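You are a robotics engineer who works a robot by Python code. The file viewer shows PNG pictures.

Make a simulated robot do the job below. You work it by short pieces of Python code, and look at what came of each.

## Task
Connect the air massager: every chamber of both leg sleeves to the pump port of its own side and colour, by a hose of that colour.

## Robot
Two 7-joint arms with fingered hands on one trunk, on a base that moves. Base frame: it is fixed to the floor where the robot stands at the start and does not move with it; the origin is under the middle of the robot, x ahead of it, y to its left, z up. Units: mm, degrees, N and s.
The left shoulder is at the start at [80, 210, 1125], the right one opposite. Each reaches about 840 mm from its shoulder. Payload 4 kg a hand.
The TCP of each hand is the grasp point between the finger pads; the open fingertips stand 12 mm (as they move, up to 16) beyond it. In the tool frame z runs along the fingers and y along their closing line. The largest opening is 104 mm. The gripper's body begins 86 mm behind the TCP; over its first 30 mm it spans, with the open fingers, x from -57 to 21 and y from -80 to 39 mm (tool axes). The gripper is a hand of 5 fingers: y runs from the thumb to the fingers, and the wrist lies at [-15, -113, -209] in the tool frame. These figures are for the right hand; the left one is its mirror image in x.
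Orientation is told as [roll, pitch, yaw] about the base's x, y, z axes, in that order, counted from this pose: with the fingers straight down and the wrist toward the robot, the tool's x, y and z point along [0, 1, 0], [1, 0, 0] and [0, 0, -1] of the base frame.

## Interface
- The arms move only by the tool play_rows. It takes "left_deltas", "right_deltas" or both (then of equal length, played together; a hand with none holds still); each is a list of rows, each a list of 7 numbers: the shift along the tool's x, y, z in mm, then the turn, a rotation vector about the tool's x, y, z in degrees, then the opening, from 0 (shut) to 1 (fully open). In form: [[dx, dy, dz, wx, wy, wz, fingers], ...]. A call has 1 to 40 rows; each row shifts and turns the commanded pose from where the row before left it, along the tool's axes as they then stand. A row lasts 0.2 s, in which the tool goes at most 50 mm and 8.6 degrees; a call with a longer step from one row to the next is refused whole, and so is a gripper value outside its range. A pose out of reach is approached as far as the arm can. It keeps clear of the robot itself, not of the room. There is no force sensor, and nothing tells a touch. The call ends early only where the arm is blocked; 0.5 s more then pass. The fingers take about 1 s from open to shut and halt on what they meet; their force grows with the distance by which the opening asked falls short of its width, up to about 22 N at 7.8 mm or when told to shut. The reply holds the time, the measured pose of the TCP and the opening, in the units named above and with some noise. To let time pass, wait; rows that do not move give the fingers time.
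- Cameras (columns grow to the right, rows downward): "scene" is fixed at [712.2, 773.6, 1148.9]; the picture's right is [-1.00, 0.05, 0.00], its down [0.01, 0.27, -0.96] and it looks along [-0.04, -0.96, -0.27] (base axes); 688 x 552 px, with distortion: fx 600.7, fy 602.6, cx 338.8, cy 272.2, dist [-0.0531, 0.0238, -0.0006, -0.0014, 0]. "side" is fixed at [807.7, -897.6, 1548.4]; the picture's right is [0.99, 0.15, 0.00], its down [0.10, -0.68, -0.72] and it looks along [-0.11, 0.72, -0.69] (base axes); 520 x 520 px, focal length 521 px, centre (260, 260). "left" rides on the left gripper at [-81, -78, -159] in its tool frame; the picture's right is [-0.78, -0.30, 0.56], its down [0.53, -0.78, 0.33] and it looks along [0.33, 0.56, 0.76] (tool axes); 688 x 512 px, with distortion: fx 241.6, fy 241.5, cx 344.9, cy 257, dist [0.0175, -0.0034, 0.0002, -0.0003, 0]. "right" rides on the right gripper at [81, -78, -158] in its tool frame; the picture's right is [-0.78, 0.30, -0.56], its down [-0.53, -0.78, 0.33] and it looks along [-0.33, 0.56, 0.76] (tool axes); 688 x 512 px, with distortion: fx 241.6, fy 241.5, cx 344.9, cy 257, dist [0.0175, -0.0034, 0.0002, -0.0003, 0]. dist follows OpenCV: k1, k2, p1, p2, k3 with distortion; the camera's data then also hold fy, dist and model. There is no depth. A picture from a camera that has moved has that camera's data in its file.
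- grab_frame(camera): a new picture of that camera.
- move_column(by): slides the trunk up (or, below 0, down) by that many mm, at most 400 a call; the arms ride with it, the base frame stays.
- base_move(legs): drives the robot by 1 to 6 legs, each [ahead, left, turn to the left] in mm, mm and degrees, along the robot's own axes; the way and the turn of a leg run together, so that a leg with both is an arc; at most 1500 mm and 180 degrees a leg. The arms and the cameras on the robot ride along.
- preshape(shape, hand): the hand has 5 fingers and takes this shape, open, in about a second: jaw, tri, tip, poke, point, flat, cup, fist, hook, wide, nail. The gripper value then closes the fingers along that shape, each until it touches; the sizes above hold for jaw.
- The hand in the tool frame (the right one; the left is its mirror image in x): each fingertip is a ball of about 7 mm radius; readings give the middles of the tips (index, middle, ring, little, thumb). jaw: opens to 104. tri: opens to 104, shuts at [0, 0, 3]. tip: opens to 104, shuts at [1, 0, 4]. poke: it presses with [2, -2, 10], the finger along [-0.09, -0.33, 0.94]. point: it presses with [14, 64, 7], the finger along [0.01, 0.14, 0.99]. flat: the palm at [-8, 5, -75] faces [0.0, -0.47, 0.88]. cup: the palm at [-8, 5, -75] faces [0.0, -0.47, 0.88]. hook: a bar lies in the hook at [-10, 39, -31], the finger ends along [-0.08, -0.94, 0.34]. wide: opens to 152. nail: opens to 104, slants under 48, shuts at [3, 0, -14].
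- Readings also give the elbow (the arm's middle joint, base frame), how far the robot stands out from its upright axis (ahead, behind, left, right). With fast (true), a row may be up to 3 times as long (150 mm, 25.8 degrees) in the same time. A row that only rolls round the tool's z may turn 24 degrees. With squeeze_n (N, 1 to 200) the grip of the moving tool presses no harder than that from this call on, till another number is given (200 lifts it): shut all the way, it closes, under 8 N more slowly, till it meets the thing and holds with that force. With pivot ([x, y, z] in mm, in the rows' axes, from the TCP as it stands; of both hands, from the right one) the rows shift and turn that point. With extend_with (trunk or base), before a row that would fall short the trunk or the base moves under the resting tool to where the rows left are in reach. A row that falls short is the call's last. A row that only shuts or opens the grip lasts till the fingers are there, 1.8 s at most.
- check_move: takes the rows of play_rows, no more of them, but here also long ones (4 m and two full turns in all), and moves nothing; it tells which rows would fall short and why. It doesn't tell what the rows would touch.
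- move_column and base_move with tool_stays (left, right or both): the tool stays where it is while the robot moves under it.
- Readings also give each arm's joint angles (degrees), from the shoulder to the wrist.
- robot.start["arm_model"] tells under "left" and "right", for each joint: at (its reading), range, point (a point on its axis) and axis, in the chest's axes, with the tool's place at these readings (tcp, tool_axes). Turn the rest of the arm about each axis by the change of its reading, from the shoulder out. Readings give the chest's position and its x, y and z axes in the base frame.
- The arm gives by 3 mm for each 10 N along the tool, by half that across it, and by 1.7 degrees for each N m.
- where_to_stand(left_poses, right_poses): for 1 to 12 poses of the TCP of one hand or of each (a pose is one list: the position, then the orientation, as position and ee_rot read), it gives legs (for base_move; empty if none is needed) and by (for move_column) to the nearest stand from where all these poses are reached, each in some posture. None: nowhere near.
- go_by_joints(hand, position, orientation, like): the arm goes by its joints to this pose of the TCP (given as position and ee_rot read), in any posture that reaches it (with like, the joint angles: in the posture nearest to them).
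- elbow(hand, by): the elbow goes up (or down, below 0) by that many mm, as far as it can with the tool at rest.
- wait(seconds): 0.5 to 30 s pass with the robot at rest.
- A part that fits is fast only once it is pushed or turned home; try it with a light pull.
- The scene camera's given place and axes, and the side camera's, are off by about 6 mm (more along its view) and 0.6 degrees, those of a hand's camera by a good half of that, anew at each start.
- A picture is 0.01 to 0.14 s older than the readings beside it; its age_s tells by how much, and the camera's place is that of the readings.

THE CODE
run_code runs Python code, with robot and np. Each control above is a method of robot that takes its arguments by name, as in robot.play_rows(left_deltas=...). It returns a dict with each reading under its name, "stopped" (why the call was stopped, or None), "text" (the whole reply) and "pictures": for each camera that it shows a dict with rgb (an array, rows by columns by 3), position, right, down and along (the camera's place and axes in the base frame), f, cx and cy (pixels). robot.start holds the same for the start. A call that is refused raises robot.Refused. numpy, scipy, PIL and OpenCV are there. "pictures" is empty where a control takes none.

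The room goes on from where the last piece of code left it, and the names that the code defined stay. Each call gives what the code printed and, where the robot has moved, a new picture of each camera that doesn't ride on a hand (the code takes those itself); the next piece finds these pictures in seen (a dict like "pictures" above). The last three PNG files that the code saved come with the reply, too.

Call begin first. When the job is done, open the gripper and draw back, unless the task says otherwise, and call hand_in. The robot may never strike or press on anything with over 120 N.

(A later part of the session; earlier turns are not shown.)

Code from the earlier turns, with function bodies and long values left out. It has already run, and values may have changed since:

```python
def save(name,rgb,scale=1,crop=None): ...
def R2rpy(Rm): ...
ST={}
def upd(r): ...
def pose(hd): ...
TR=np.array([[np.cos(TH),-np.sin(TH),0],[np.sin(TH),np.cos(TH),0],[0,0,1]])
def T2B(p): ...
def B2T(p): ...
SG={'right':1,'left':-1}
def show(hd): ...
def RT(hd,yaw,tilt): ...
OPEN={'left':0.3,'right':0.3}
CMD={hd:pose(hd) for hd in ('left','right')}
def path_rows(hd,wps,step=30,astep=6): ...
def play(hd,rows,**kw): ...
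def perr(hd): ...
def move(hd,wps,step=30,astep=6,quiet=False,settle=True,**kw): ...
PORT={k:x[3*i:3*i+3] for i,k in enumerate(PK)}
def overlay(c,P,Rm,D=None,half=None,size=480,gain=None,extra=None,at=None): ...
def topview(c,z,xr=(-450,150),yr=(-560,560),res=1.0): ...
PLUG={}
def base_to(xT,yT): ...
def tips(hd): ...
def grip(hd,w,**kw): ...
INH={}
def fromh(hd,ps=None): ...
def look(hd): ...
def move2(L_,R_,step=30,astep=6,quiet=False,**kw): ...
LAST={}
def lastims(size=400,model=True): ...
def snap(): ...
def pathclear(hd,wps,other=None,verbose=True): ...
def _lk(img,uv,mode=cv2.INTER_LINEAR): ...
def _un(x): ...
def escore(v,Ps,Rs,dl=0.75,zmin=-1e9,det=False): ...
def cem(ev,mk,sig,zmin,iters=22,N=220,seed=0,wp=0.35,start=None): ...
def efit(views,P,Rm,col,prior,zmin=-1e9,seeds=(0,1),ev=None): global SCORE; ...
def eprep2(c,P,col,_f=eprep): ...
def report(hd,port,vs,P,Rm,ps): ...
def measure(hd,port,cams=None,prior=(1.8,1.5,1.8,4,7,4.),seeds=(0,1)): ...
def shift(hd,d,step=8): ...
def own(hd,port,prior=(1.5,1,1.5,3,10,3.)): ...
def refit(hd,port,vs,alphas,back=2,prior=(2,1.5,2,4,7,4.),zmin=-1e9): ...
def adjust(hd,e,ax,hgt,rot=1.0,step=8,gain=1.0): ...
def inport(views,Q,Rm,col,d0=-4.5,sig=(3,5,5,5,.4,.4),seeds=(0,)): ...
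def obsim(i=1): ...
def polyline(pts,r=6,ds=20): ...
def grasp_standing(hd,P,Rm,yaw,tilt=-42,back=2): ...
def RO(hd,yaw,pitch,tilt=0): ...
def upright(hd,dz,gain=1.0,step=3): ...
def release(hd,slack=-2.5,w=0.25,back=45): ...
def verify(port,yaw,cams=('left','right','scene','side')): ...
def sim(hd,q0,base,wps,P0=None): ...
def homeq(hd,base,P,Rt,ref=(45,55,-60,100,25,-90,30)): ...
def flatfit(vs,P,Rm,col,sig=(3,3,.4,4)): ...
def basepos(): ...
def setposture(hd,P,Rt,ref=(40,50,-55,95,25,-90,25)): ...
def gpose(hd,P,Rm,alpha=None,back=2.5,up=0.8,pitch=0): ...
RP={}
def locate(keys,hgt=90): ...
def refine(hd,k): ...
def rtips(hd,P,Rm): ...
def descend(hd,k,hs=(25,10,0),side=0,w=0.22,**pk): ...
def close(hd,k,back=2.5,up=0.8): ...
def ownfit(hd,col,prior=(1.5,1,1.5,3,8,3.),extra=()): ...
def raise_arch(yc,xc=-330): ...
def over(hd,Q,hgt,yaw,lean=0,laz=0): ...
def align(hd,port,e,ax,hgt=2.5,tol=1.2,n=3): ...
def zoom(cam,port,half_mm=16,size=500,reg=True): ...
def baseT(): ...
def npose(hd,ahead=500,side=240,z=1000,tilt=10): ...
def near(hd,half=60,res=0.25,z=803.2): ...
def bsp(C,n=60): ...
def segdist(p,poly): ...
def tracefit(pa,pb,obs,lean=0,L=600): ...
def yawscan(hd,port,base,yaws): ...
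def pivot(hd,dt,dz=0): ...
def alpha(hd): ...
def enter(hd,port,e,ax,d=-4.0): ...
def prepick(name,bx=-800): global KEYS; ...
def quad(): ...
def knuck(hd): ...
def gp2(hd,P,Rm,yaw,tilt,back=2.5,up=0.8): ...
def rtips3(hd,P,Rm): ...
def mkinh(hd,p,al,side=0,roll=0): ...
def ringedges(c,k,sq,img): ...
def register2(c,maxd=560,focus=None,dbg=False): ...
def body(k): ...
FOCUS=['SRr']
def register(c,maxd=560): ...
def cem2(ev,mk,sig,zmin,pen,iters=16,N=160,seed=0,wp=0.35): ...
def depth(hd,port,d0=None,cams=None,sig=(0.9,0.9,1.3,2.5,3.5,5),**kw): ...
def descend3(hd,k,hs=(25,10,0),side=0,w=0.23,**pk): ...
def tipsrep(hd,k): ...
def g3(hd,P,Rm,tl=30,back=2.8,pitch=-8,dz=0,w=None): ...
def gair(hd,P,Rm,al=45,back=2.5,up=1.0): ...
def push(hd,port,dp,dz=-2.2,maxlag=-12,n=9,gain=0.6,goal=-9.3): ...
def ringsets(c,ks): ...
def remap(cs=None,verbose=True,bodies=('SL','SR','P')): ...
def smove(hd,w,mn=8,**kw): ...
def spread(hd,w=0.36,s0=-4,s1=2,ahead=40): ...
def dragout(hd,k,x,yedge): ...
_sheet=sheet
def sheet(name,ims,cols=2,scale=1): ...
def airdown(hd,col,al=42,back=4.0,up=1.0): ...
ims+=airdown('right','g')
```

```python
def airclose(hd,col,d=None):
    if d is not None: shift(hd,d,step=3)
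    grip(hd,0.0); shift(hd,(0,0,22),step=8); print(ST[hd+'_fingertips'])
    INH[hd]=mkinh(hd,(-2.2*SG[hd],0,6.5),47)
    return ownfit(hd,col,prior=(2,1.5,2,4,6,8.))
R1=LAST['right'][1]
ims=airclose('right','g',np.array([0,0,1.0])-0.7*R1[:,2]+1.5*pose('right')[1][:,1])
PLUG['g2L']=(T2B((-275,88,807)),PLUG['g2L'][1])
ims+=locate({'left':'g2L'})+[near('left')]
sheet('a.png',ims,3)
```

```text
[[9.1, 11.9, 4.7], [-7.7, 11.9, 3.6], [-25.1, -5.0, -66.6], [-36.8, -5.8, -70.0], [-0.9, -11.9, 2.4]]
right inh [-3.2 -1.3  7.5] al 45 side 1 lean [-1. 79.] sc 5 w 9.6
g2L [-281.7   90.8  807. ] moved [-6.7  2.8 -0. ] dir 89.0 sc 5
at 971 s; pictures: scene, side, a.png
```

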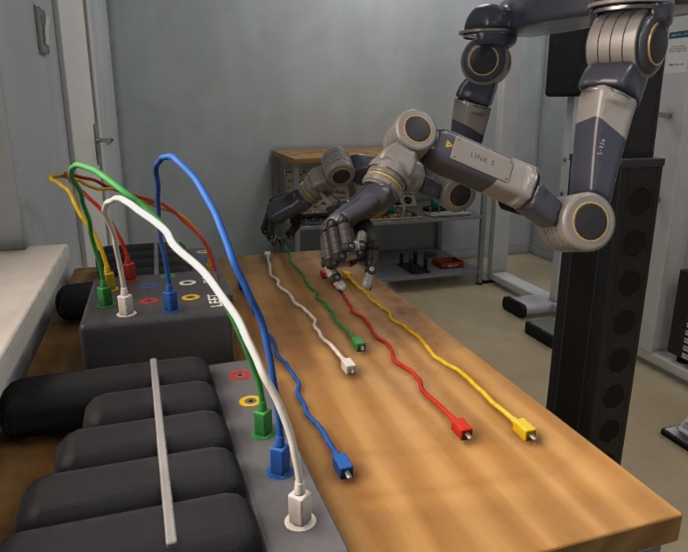

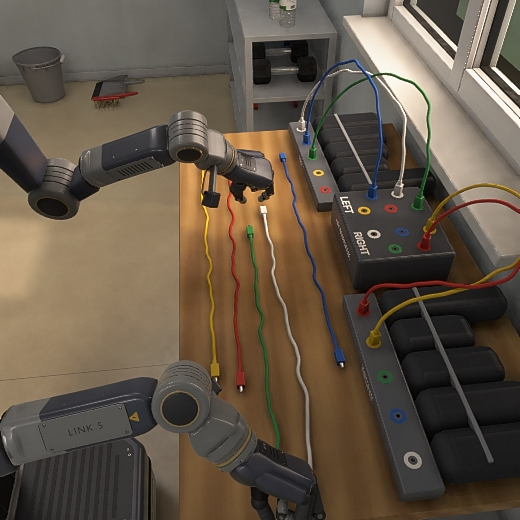

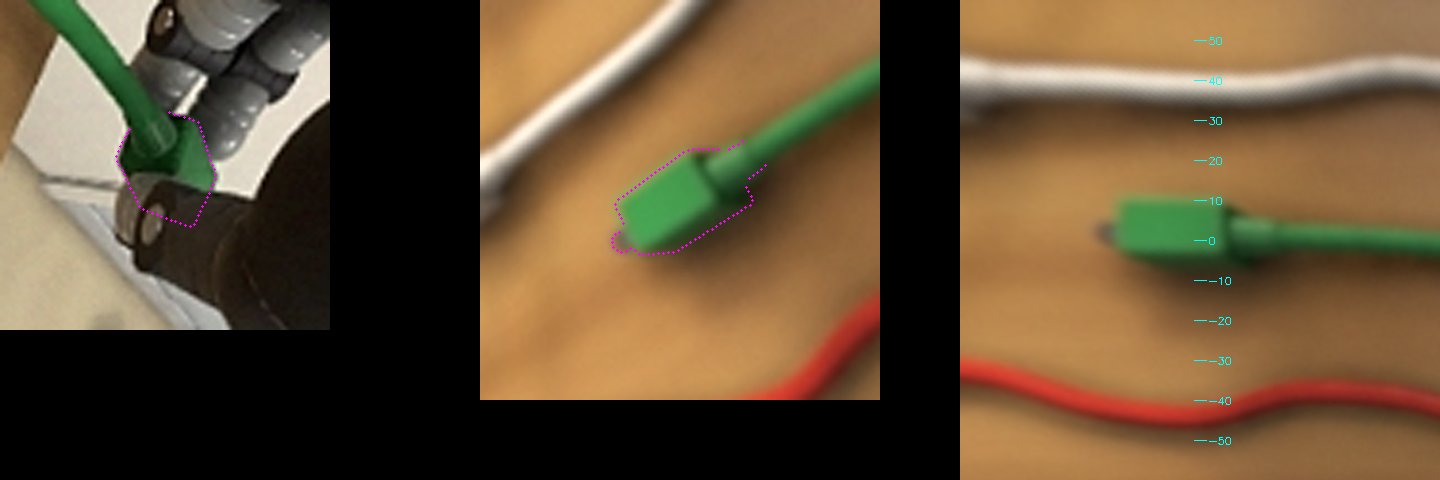

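```python
ims=[descend('left','g2L')]
close('left','g2L',up=0.3)
ims+=ownfit('left','g',extra=('scene',))
def scan2(hd,port,base,yaws):
    q0=ST[hd+'_joint angles']; ST[hd+'_joint angles']=[10,30,-25,72,-10,-50,80]; yawscan(hd,port,base,yaws); ST[hd+'_joint angles']=q0
scan2('left','PRg',(-737,-190),(20,30,40,50,60,70))
scan2('right','SRg',(-737,-190),(-20,-30,-40,-50))
sheet('a.png',ims,3)
```

```text
g2L tips (along,side,up) [[-1.8, 17.8, 1.3], [-2.6, -19.3, 3.3]] sc -2 q [ 14.  21. -42.  71. -44. -70.  18.]
g2L w 6.7 [-0.8, 11.2, 5.2] [-2.0, -12.3, 3.0]
left inh [-0.1 -0.2  6.1] al 52 side 0 lean [ -1. -87.] sc 2 w 6.7
  PRg 20 hose 19 (PRr,0) box 13 (5) ik err 0.0 margin 53 [ 12.  46. -31.  55.  30. -46.  42.]
  PRg 30 hose 21 (PRr,0) box 13 (5) ik err 0.0 margin 57 [  8.  43. -28.  59.  13. -47.  59.]
  PRg 40 hose 24 (PRr,0) box 13 (5) ik err 0.0 margin 59 [  3.  41. -24.  61.  -2. -51.  75.]
  PRg 50 hose 27 (PRr,0) box 13 (5) ik err 0.0 margin 58 [ -4.  40. -18.  60. -15. -56.  88.]
  PRg 60 hose 30 (PRr,0) box 13 (5) ik err 0.0 margin 54 [-12.  42. -12.  57. -27. -61. 100.]
  PRg 70 hose 34 (PRr,0) box 13 (5) ik err 0.0 margin 49 [-18.  45.  -5.  51. -38. -66. 111.]
  SRg -20 hose 46 (PRy,1) box -14 (3) ik err 0.0 margin 70 [ 29.  24. -32.  72.  38. -42.  28.]
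  SRg -30 hose 43 (PRy,1) box -7 (3) ik err 0.0 margin 70 [ 24.  20. -29.  77.  20. -40.  47.]
  SRg -40 hose 41 (PRy,1) box -0 (3) ik err 0.0 margin 68 [ 17.  17. -25.  79.   0. -40.  68.]
  SRg -50 hose 38 (PRy,1) box 7 (3) ik err 0.0 margin 67 [  8.  16. -20.  80. -18. -44.  88.]
at 978 s; pictures: scene, side, a.png
```

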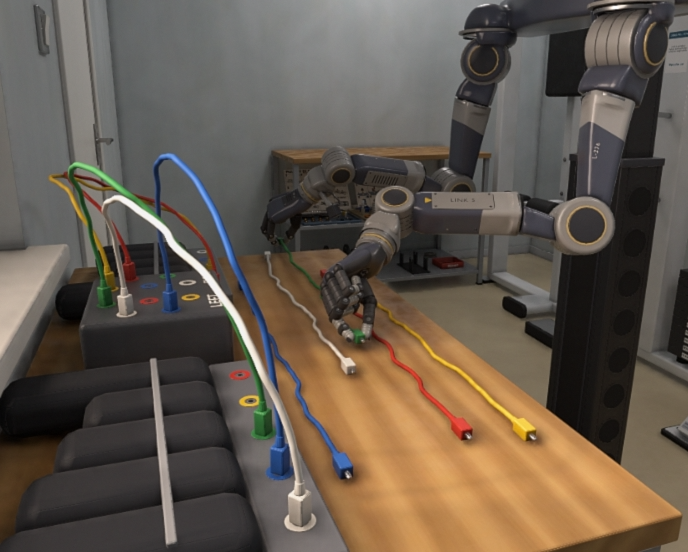

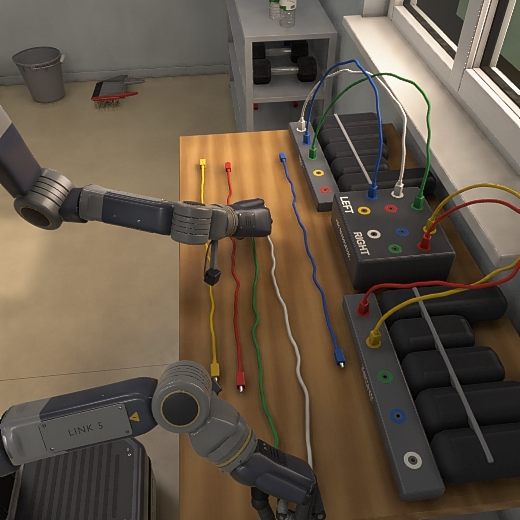

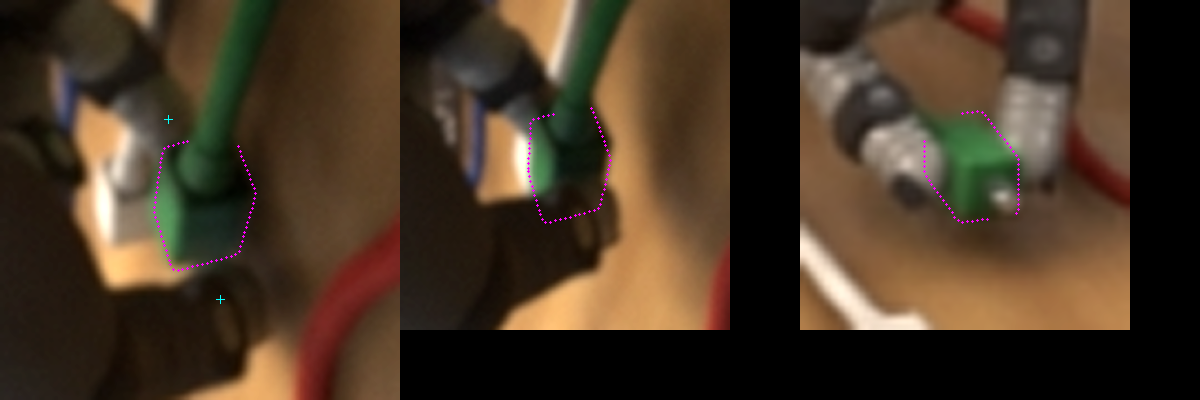

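```python
raise_arch(-200,-340)
base_to(-737,-190)
ims=ownfit('left','g')+ownfit('right','g')
move2(over('left',T2B((-110,-50,975)),0,40,lean=2,laz=0),over('right',T2B((-200,-420,930)),0,-25,lean=3,laz=0),step=20,astep=5,quiet=True)
L_=over('left',PORT['PRg'],20,50); R_=over('right',T2B((-175,-410,885)),0,-30,lean=3,laz=0)
print(pathclear('left',[L_]),pathclear('right',[R_]))
move2(L_,R_,step=15,astep=4,quiet=True)
FOCUS[0]='PRg'; LAST['cams']=('left','right','scene','side')
e,ax=measure('left','PRg',prior=(1.8,1.5,1.8,4,8,4.),seeds=(0,))
print([(c['hand'],c.get('reg')) for c in LAST['views']])
sheet('a.png',lastims(400)+ims,4)
```

```text
left T [-339.93    7.09 1042.  ] rpy [-39.9  -0.2  34.6] w 7.0 q [ 20.  23.  -4. 117.  30. -93.  31.] elb [-673.   55.  952.]
  err [ 0.46 -2.04 -2.  ] [-0.2   0.11  0.1 ]
right T [-339.21 -404.36 1040.5 ] rpy [39.8  0.1 -5.2] w 10.1 q [ 33.  22. -11. 118.  35. -93.  31.] elb [-673. -451.  952.]
  err [-0.6  -0.82 -0.5 ] [ 0.19 -0.12 -0.1 ]
base [-738.86 -190.65    0.  ] 16.4 chest z 1236.9
left inh [-2.   0.6  6.1] al 59 side -1 lean [-2.  9.] sc -1 w 6.6
right inh [-2.6 -1.   7.4] al 46 side 0 lean [1. 4.] sc -0 w 10.2
 clearance (29, 0, array([-27., -81., 933.])) joint margin 36 q2min 38 q end [ -8.  46. -15.  60. -17. -66.  83.]
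 clearance (75, 0, array([-174., -413.,  915.])) joint margin 42 q2min 13 q end [ 28.  13. -11.  98.  27. -64.  30.]
29 75
PRg tip [-5.4  3.6 21.8] lean [ 6.5 -8.9] | inh [-2.3  0.9  3.6] al 49 sc -1 sp 0.0 w 6.6 lag [1.6 1.4 0.1]
[('left', (['SLg:14', 'SLy:48', 'PLg:24', 'PRy:29', 'PRg:12', 'PRr:21', 'SRr:24'], 0.33, [-0.2, 0.9, 0.6, 0.1, -0.1, 0.0])), ('scene', None), ('side', None)]
at 993 s; pictures: scene, side, a.png
```

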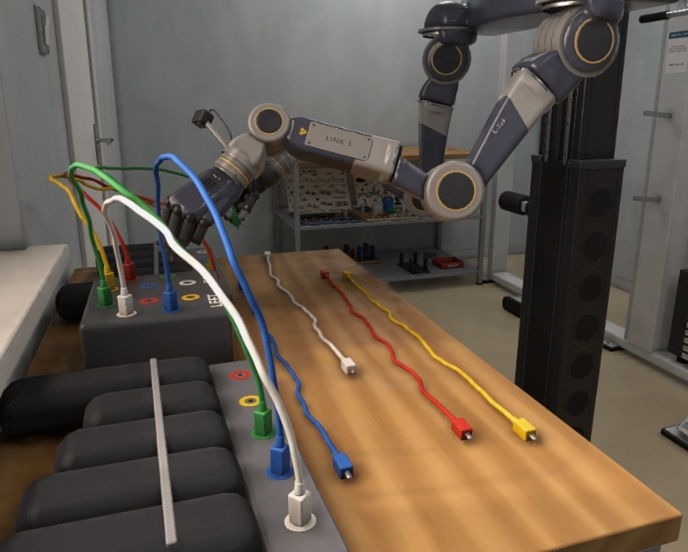

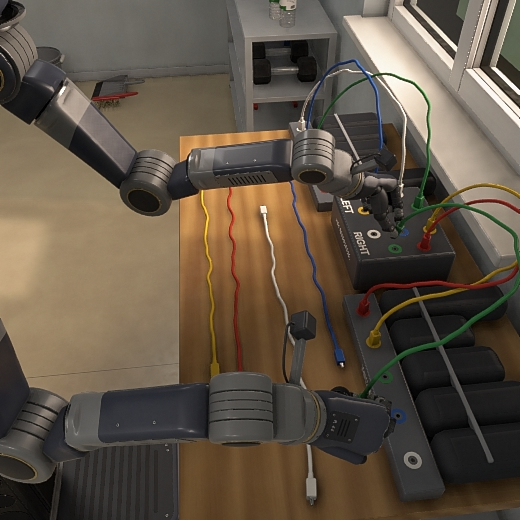

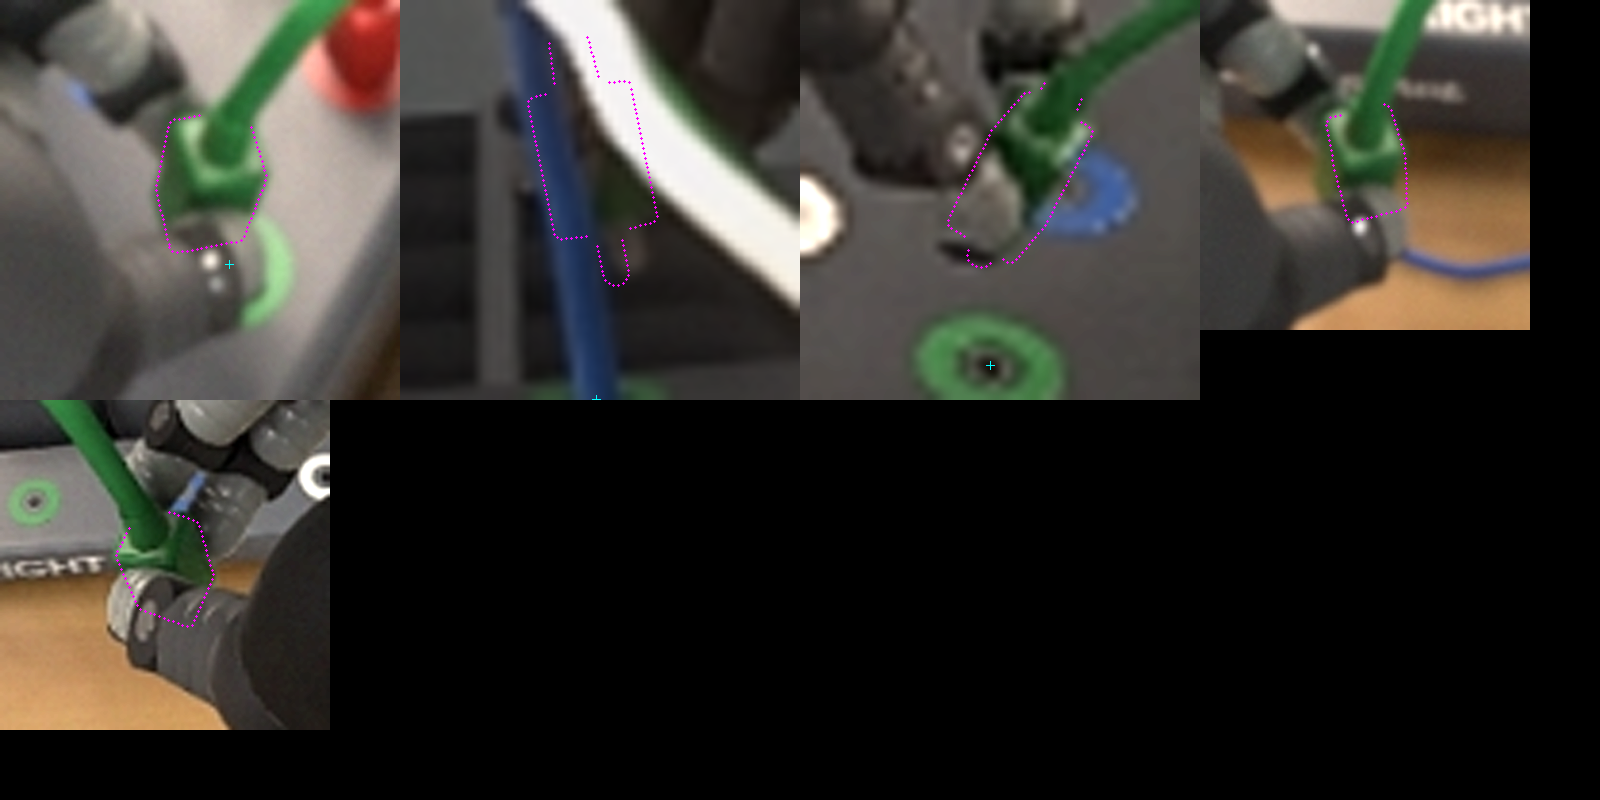

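```python
adjust('left',e,ax,12,step=10)
move('right',[over('right',T2B((-190,-410,890)),0,-8,lean=4,laz=150)],step=15,astep=6,quiet=True)
LAST['cams']=('left','right','side')
e,ax=measure('left','PRg',prior=(1.8,1.5,1.8,4,8,4.),seeds=(0,))
print([(c['hand'],c.get('reg')) for c in LAST['views']])
sheet('a.png',lastims(400)+lastims(400,False),3)
```

```text
PRg tip [-1.3 -1.  15. ] lean [4.8 4.4] | inh [-3.3  1.3  1.9] al 48 sc 5 sp 0.0 w 7.2 lag [ 0.5  0.7 -0.6]
[('left', (['SLg:23', 'SLy:48', 'SLr:33', 'PLb:15', 'PLw:23', 'PLg:13', 'PRy:28', 'PRr:14', 'SRr:21'], 0.25, [-0.9, 1.0, -0.0, -0.0, 0.1, 0.1])), ('right', (['PRw:37', 'PRb:26', 'PRg:43', 'PRr:25', 'SRr:29', 'SRy:33', 'SRg:29', 'SRw:13'], 0.22, [0.3, 0.7, -0.3, 0.0, 0.0, -0.1])), ('side', None)]
at 996 s; pictures: scene, side, a.png
```

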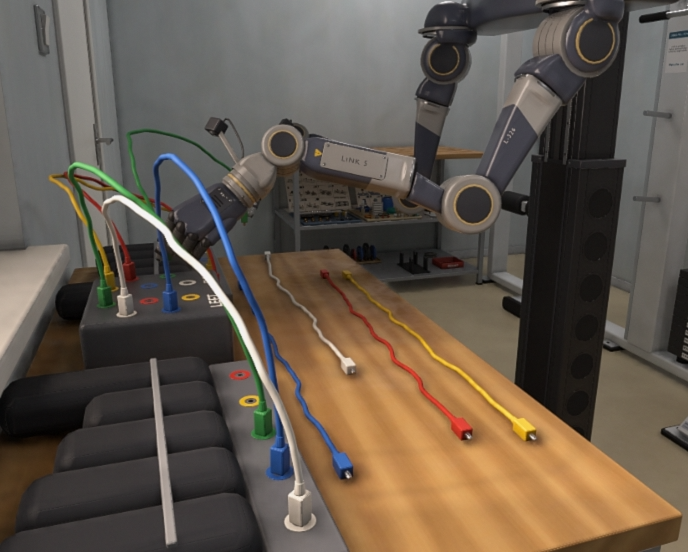

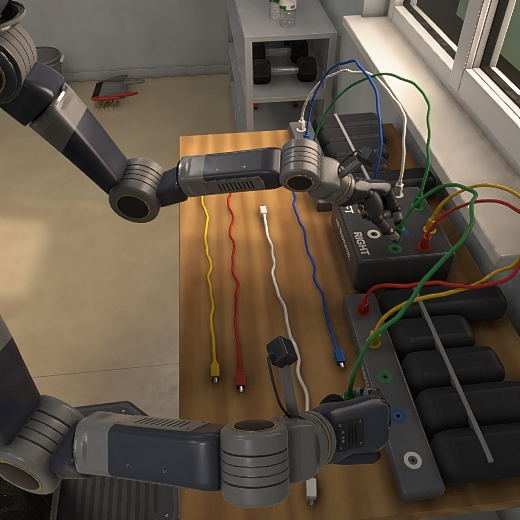

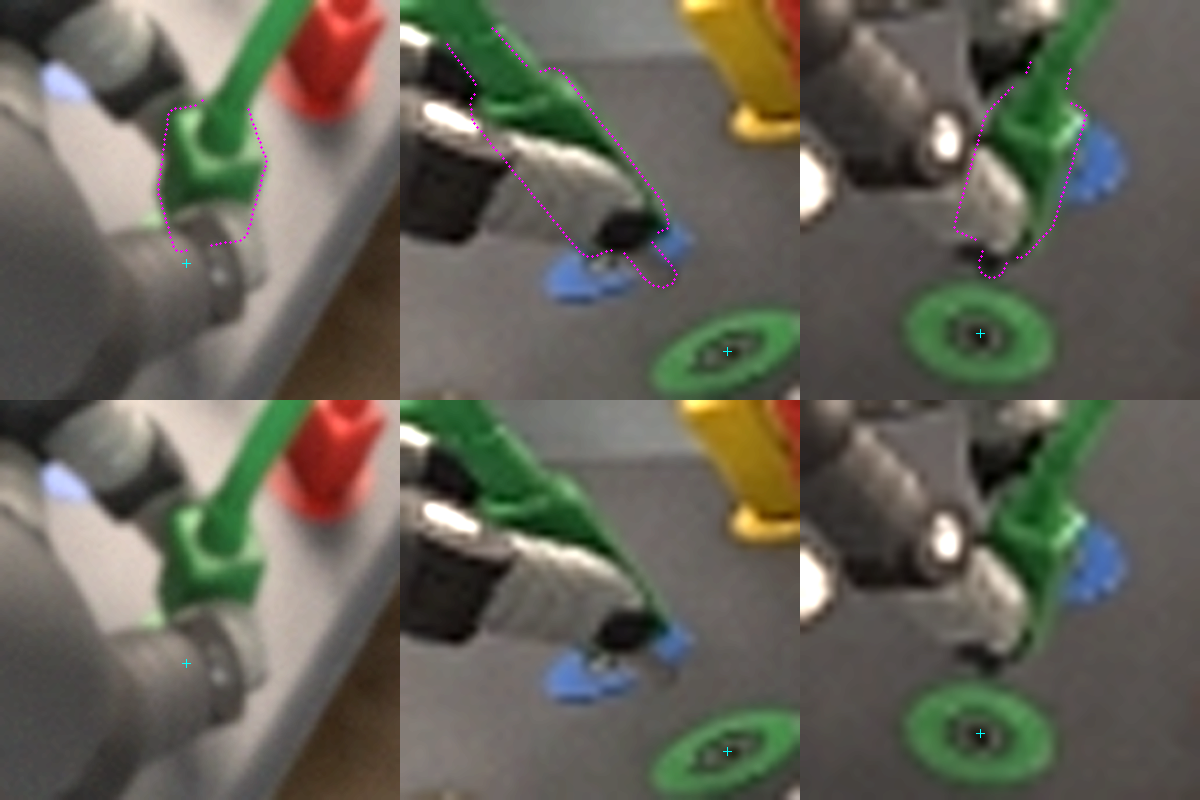

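```python
adjust('left',e,ax,7,rot=0.6,step=8); e,ax=measure('left','PRg')
e,ax=align('left','PRg',e,ax)
n=INH['left'][1][:,2]; print('side',np.degrees(np.arcsin(n[1])))
sheet('a.png',lastims(400)+[zoom('right','PRg',size=400),zoom('side','PRg',size=400),zoom('scene','PRg',size=400)],3)
```

```text
PRg tip [-2.5 -0.4  5.9] lean [4.6 4. ] | inh [-1.8  0.5 -0.1] al 47 sc 9 sp 0.0 w 7.2 lag [ 0.9 -0.1  0.2]
PRg tip [ 1.5 -1.5  4.4] lean [-0.5  3.9] | inh [-2.2 -1.1  1.8] al 50 sc 11 sp 0.0 w 7.2 lag [ 0.4  0.5 -1.8]
PRg tip [-0.7  2.   3.9] lean [-1.  -3.4] | inh [-4.5 -1.6  0.3] al 48 sc -4 sp 0.6 w 6.9 lag [ 0.5 -0.3 -0.7]
PRg tip [ 0.6 -2.2  3.7] lean [-1.7  2.7] | inh [-5.3 -1.9 -0.4] al 52 sc -3 sp 0.0 w 6.9 lag [ 0.3 -1.4 -1.1]
side -6.957677865869304
at 1003 s; pictures: scene, side, a.png
```

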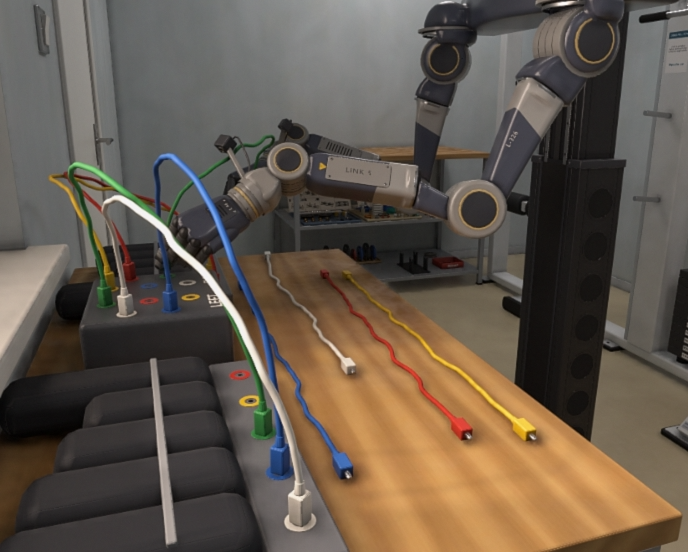

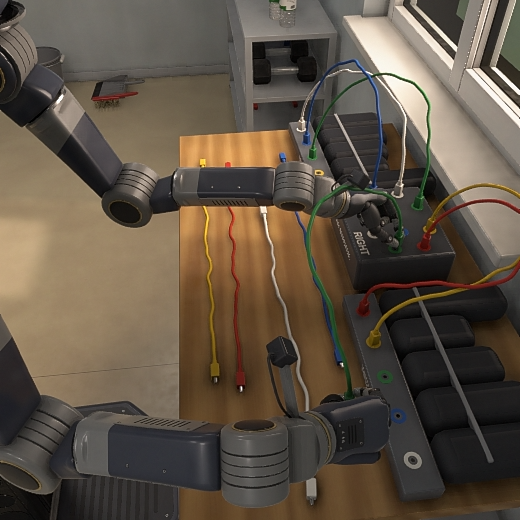

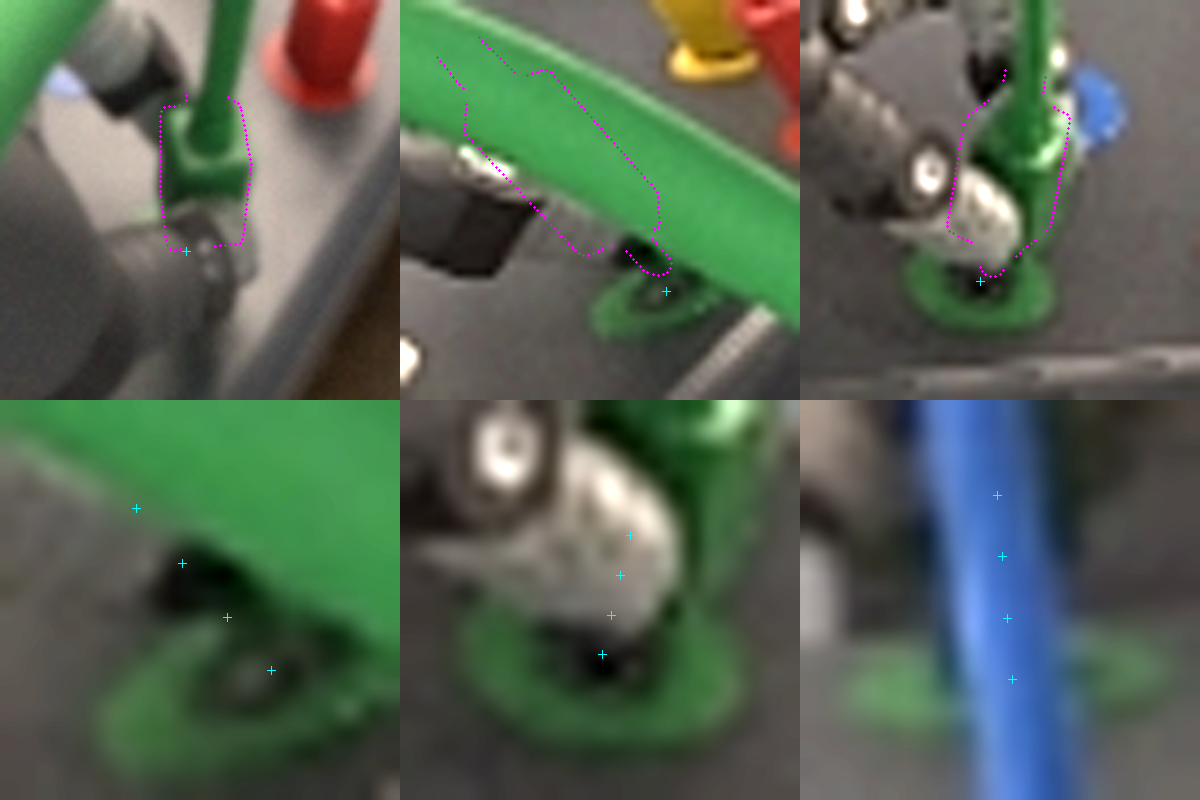

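```python
import inspect
import linecache
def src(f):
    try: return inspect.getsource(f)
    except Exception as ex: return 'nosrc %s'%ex
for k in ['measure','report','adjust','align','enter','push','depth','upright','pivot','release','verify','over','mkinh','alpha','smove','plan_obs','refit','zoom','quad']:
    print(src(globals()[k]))
quad()
```

```text
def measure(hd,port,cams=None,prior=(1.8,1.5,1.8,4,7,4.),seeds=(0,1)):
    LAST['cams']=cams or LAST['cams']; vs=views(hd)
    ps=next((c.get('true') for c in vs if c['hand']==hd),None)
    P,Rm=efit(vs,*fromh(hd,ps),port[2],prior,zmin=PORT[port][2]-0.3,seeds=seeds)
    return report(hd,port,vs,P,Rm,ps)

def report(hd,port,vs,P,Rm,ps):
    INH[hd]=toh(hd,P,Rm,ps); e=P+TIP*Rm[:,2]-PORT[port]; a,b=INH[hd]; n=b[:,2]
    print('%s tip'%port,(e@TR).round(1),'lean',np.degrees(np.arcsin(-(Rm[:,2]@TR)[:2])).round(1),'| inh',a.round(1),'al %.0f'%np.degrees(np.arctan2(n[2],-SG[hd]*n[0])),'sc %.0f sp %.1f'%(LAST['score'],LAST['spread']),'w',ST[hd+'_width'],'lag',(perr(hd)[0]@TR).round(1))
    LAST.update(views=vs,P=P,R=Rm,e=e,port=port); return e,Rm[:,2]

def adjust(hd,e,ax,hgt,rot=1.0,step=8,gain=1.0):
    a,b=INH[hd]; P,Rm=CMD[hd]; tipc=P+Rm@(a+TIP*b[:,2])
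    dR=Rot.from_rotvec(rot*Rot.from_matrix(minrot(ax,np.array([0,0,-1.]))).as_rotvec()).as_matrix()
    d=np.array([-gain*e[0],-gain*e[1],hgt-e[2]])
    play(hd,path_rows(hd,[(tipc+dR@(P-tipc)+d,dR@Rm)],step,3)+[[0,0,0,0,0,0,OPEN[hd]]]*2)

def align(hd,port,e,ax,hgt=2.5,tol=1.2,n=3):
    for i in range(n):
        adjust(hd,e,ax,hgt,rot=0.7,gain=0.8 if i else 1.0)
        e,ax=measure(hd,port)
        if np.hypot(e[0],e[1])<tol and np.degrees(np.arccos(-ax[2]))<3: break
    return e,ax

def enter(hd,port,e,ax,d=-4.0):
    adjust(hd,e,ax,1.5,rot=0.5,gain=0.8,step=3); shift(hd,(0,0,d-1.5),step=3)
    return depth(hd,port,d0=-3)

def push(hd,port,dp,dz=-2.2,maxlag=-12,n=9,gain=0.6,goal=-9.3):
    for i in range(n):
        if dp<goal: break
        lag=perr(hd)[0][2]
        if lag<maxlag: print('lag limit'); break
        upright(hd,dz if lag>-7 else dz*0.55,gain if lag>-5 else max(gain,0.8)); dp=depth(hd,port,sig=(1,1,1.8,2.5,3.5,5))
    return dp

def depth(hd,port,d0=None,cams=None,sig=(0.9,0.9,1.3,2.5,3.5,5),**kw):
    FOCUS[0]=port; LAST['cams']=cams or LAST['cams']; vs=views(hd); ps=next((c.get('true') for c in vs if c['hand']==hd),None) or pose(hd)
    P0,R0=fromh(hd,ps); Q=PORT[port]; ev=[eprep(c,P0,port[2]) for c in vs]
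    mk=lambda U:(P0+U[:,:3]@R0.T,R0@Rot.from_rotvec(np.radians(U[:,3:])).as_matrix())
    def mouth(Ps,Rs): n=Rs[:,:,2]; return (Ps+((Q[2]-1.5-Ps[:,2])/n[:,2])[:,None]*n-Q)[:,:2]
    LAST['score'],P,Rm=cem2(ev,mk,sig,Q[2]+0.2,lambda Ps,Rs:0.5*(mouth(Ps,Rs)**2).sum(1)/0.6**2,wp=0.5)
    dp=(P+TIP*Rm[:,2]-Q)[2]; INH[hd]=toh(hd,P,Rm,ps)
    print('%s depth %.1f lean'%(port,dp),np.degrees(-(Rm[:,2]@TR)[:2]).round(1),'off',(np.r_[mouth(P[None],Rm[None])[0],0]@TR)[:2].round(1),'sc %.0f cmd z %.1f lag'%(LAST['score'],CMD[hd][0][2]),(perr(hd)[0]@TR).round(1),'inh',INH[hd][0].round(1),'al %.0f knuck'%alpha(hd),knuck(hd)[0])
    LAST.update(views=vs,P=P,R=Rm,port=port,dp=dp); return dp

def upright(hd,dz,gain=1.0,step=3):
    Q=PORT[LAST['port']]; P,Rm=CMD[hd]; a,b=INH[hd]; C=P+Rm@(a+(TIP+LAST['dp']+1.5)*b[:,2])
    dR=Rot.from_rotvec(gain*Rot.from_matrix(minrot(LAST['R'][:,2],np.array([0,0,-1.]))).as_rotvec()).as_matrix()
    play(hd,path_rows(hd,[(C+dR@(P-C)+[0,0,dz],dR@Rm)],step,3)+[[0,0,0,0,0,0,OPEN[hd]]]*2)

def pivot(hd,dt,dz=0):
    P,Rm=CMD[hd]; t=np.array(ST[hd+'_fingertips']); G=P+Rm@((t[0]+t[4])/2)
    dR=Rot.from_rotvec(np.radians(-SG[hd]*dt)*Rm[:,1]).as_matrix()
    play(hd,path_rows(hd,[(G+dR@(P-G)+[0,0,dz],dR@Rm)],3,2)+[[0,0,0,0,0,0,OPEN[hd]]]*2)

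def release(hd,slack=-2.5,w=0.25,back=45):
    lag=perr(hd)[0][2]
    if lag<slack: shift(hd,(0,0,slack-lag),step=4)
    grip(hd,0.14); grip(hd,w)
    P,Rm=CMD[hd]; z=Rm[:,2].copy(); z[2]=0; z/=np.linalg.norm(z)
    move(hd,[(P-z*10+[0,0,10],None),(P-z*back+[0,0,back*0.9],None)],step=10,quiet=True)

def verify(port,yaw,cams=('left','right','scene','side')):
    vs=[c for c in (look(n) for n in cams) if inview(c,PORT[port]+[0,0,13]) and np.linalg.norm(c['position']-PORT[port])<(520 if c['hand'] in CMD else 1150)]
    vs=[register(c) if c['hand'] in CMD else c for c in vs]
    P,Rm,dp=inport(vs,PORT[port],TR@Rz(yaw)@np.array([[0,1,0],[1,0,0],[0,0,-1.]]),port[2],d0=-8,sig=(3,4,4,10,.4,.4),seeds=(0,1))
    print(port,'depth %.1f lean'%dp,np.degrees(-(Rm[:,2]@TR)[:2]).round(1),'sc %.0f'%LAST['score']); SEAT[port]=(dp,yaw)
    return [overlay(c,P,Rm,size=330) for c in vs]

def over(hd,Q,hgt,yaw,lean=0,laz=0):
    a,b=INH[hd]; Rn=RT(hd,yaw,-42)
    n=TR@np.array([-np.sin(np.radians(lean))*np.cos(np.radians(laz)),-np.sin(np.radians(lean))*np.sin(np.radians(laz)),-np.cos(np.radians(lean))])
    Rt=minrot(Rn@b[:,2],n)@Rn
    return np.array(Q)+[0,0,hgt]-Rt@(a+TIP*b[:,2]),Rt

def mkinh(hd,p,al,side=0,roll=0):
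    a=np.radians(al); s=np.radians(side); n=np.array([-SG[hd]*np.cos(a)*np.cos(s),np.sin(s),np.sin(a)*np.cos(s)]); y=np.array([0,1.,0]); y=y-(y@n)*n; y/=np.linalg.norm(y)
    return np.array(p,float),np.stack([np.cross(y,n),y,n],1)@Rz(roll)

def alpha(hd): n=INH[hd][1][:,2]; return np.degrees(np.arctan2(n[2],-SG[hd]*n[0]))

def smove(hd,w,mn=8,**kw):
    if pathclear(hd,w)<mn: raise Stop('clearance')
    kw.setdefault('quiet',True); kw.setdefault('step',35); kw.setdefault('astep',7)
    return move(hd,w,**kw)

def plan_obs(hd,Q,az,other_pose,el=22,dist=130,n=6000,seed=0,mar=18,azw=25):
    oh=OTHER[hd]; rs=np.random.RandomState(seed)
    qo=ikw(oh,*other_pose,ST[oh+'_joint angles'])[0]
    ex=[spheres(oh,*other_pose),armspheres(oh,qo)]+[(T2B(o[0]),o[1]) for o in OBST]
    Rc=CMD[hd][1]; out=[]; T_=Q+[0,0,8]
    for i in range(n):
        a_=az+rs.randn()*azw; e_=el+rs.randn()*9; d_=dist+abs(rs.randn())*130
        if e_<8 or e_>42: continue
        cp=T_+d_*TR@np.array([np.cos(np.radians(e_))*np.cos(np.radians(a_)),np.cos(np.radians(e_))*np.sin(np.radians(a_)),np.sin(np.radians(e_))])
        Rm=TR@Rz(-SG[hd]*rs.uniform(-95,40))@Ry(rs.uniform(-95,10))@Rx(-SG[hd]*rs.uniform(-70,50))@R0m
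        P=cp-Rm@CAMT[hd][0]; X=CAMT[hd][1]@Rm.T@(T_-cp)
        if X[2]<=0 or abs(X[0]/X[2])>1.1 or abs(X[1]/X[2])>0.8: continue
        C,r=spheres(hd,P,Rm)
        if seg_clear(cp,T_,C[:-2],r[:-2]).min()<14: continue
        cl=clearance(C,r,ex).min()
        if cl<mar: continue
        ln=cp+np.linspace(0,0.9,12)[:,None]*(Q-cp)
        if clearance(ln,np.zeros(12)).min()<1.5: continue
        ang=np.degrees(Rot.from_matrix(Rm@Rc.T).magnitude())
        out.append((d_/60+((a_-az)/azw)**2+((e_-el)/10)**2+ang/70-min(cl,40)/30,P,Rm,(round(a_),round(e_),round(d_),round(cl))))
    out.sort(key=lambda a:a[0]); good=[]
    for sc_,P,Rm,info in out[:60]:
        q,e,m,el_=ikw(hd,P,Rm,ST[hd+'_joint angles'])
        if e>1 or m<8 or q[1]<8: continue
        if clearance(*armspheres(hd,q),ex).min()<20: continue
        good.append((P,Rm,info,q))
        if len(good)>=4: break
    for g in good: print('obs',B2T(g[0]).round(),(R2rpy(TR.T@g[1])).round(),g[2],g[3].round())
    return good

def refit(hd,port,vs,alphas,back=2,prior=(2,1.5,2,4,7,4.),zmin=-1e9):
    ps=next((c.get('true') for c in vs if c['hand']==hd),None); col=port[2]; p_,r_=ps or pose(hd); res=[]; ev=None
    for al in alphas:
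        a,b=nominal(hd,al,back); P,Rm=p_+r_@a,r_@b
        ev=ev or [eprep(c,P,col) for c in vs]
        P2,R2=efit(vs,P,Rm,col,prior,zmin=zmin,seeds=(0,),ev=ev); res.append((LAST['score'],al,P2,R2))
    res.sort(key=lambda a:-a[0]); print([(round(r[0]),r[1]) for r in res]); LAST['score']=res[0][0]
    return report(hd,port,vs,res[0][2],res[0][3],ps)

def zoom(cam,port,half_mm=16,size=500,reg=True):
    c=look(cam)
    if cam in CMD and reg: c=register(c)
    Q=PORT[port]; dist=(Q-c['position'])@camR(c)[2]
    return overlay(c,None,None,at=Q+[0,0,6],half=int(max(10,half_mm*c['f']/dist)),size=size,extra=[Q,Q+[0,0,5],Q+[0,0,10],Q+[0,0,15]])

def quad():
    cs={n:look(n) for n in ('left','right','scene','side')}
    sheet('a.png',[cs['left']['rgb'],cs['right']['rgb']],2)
at 1003 s; pictures: a.png
```

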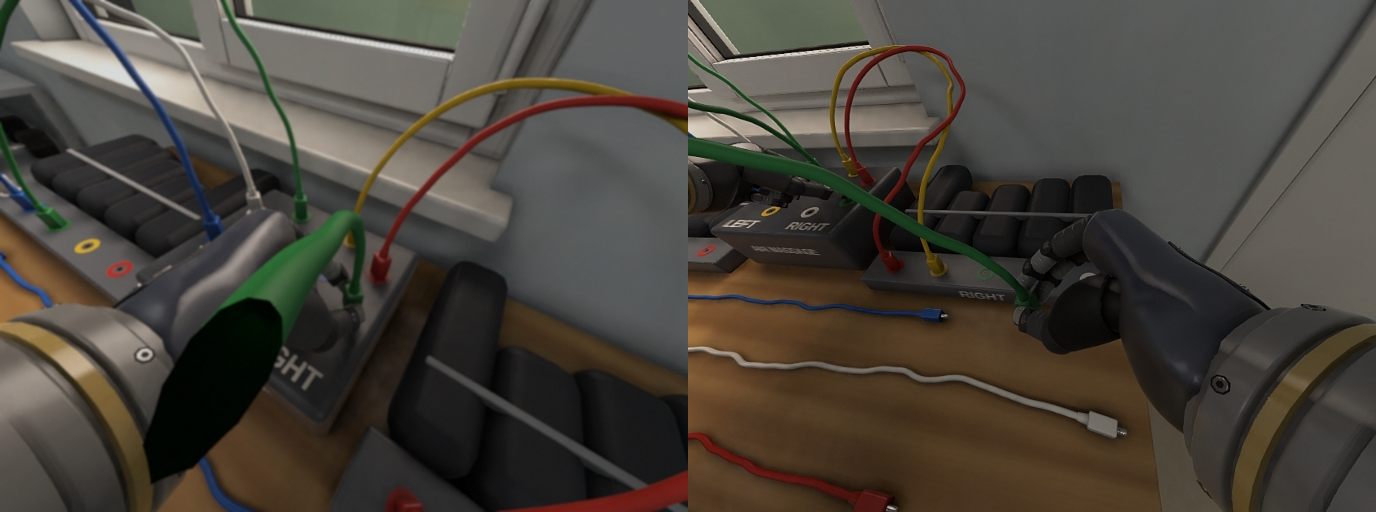

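```python
cs={n:look(n) for n in ('scene','side')}
save('a.png',cs['scene']['rgb'],2)
save('b.png',cs['side']['rgb'],2)
for hd in ('left','right'): show(hd); print(B2T(pose(hd)[0]).round(), R2rpy(TR.T@pose(hd)[1]).round(1))
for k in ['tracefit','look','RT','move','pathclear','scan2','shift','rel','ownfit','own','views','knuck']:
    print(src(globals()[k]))
```

```text
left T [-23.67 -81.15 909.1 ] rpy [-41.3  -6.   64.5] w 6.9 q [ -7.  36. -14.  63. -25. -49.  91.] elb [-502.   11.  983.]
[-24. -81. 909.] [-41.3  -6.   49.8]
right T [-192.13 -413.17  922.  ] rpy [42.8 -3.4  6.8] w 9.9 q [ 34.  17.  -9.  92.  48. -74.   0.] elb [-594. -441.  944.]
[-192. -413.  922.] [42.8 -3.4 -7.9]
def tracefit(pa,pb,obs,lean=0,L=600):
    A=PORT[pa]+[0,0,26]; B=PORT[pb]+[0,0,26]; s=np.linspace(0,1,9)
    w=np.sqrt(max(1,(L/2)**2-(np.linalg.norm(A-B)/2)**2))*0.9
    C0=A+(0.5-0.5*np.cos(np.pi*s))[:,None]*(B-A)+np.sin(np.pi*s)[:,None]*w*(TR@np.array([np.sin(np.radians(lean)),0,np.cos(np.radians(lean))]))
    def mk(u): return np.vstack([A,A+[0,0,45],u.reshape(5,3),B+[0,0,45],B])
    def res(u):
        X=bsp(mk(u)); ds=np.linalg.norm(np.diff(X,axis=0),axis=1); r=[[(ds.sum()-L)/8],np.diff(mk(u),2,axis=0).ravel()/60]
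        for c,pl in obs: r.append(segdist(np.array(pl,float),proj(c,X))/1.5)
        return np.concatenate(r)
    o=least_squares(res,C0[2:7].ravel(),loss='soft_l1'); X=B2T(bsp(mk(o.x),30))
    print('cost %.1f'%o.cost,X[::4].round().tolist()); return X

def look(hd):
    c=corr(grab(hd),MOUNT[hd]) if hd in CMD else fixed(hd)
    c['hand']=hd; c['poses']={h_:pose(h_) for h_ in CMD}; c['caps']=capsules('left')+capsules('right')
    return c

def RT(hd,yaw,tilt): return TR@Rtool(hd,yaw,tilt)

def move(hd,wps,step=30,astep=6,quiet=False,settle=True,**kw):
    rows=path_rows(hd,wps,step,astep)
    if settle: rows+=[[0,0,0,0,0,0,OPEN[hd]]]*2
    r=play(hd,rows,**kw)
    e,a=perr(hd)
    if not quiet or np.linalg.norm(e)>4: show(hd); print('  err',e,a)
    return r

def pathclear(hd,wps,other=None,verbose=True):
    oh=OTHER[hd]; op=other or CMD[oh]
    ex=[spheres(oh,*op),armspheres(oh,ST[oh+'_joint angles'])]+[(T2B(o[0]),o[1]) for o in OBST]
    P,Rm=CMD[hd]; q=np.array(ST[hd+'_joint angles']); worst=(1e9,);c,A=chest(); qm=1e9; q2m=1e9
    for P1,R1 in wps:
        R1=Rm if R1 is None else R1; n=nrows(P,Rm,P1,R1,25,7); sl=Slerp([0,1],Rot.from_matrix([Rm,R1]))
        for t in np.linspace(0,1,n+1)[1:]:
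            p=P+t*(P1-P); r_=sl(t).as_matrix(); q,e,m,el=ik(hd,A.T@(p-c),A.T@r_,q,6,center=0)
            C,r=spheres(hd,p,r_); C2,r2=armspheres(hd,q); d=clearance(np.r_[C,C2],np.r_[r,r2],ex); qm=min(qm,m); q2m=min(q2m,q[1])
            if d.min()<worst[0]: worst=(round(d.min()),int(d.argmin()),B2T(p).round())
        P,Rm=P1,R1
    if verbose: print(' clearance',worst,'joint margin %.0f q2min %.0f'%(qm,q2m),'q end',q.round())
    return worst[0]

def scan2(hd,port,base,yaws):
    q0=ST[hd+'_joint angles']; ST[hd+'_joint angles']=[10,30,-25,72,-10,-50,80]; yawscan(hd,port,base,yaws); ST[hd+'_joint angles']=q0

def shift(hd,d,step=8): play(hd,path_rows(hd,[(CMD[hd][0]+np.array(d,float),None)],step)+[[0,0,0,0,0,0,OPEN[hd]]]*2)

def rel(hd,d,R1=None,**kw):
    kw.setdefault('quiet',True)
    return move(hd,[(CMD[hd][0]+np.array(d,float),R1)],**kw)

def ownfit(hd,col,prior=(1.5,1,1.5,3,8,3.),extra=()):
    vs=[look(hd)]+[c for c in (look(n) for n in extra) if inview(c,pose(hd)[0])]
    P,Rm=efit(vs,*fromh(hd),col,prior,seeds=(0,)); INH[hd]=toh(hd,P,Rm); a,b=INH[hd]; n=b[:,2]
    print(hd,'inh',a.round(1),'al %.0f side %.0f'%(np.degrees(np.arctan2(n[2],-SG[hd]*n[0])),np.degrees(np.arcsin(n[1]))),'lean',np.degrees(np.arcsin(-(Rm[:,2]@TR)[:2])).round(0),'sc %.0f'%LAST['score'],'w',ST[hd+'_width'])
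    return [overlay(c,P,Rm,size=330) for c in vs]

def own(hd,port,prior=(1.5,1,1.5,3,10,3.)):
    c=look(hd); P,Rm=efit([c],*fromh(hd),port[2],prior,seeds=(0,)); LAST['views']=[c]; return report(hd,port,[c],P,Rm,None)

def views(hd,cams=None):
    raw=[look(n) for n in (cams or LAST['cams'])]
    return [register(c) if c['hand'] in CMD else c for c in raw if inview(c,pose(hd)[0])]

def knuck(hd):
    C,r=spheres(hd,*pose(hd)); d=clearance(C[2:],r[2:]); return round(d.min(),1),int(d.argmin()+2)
at 1003 s; pictures: a.png, b.png
```

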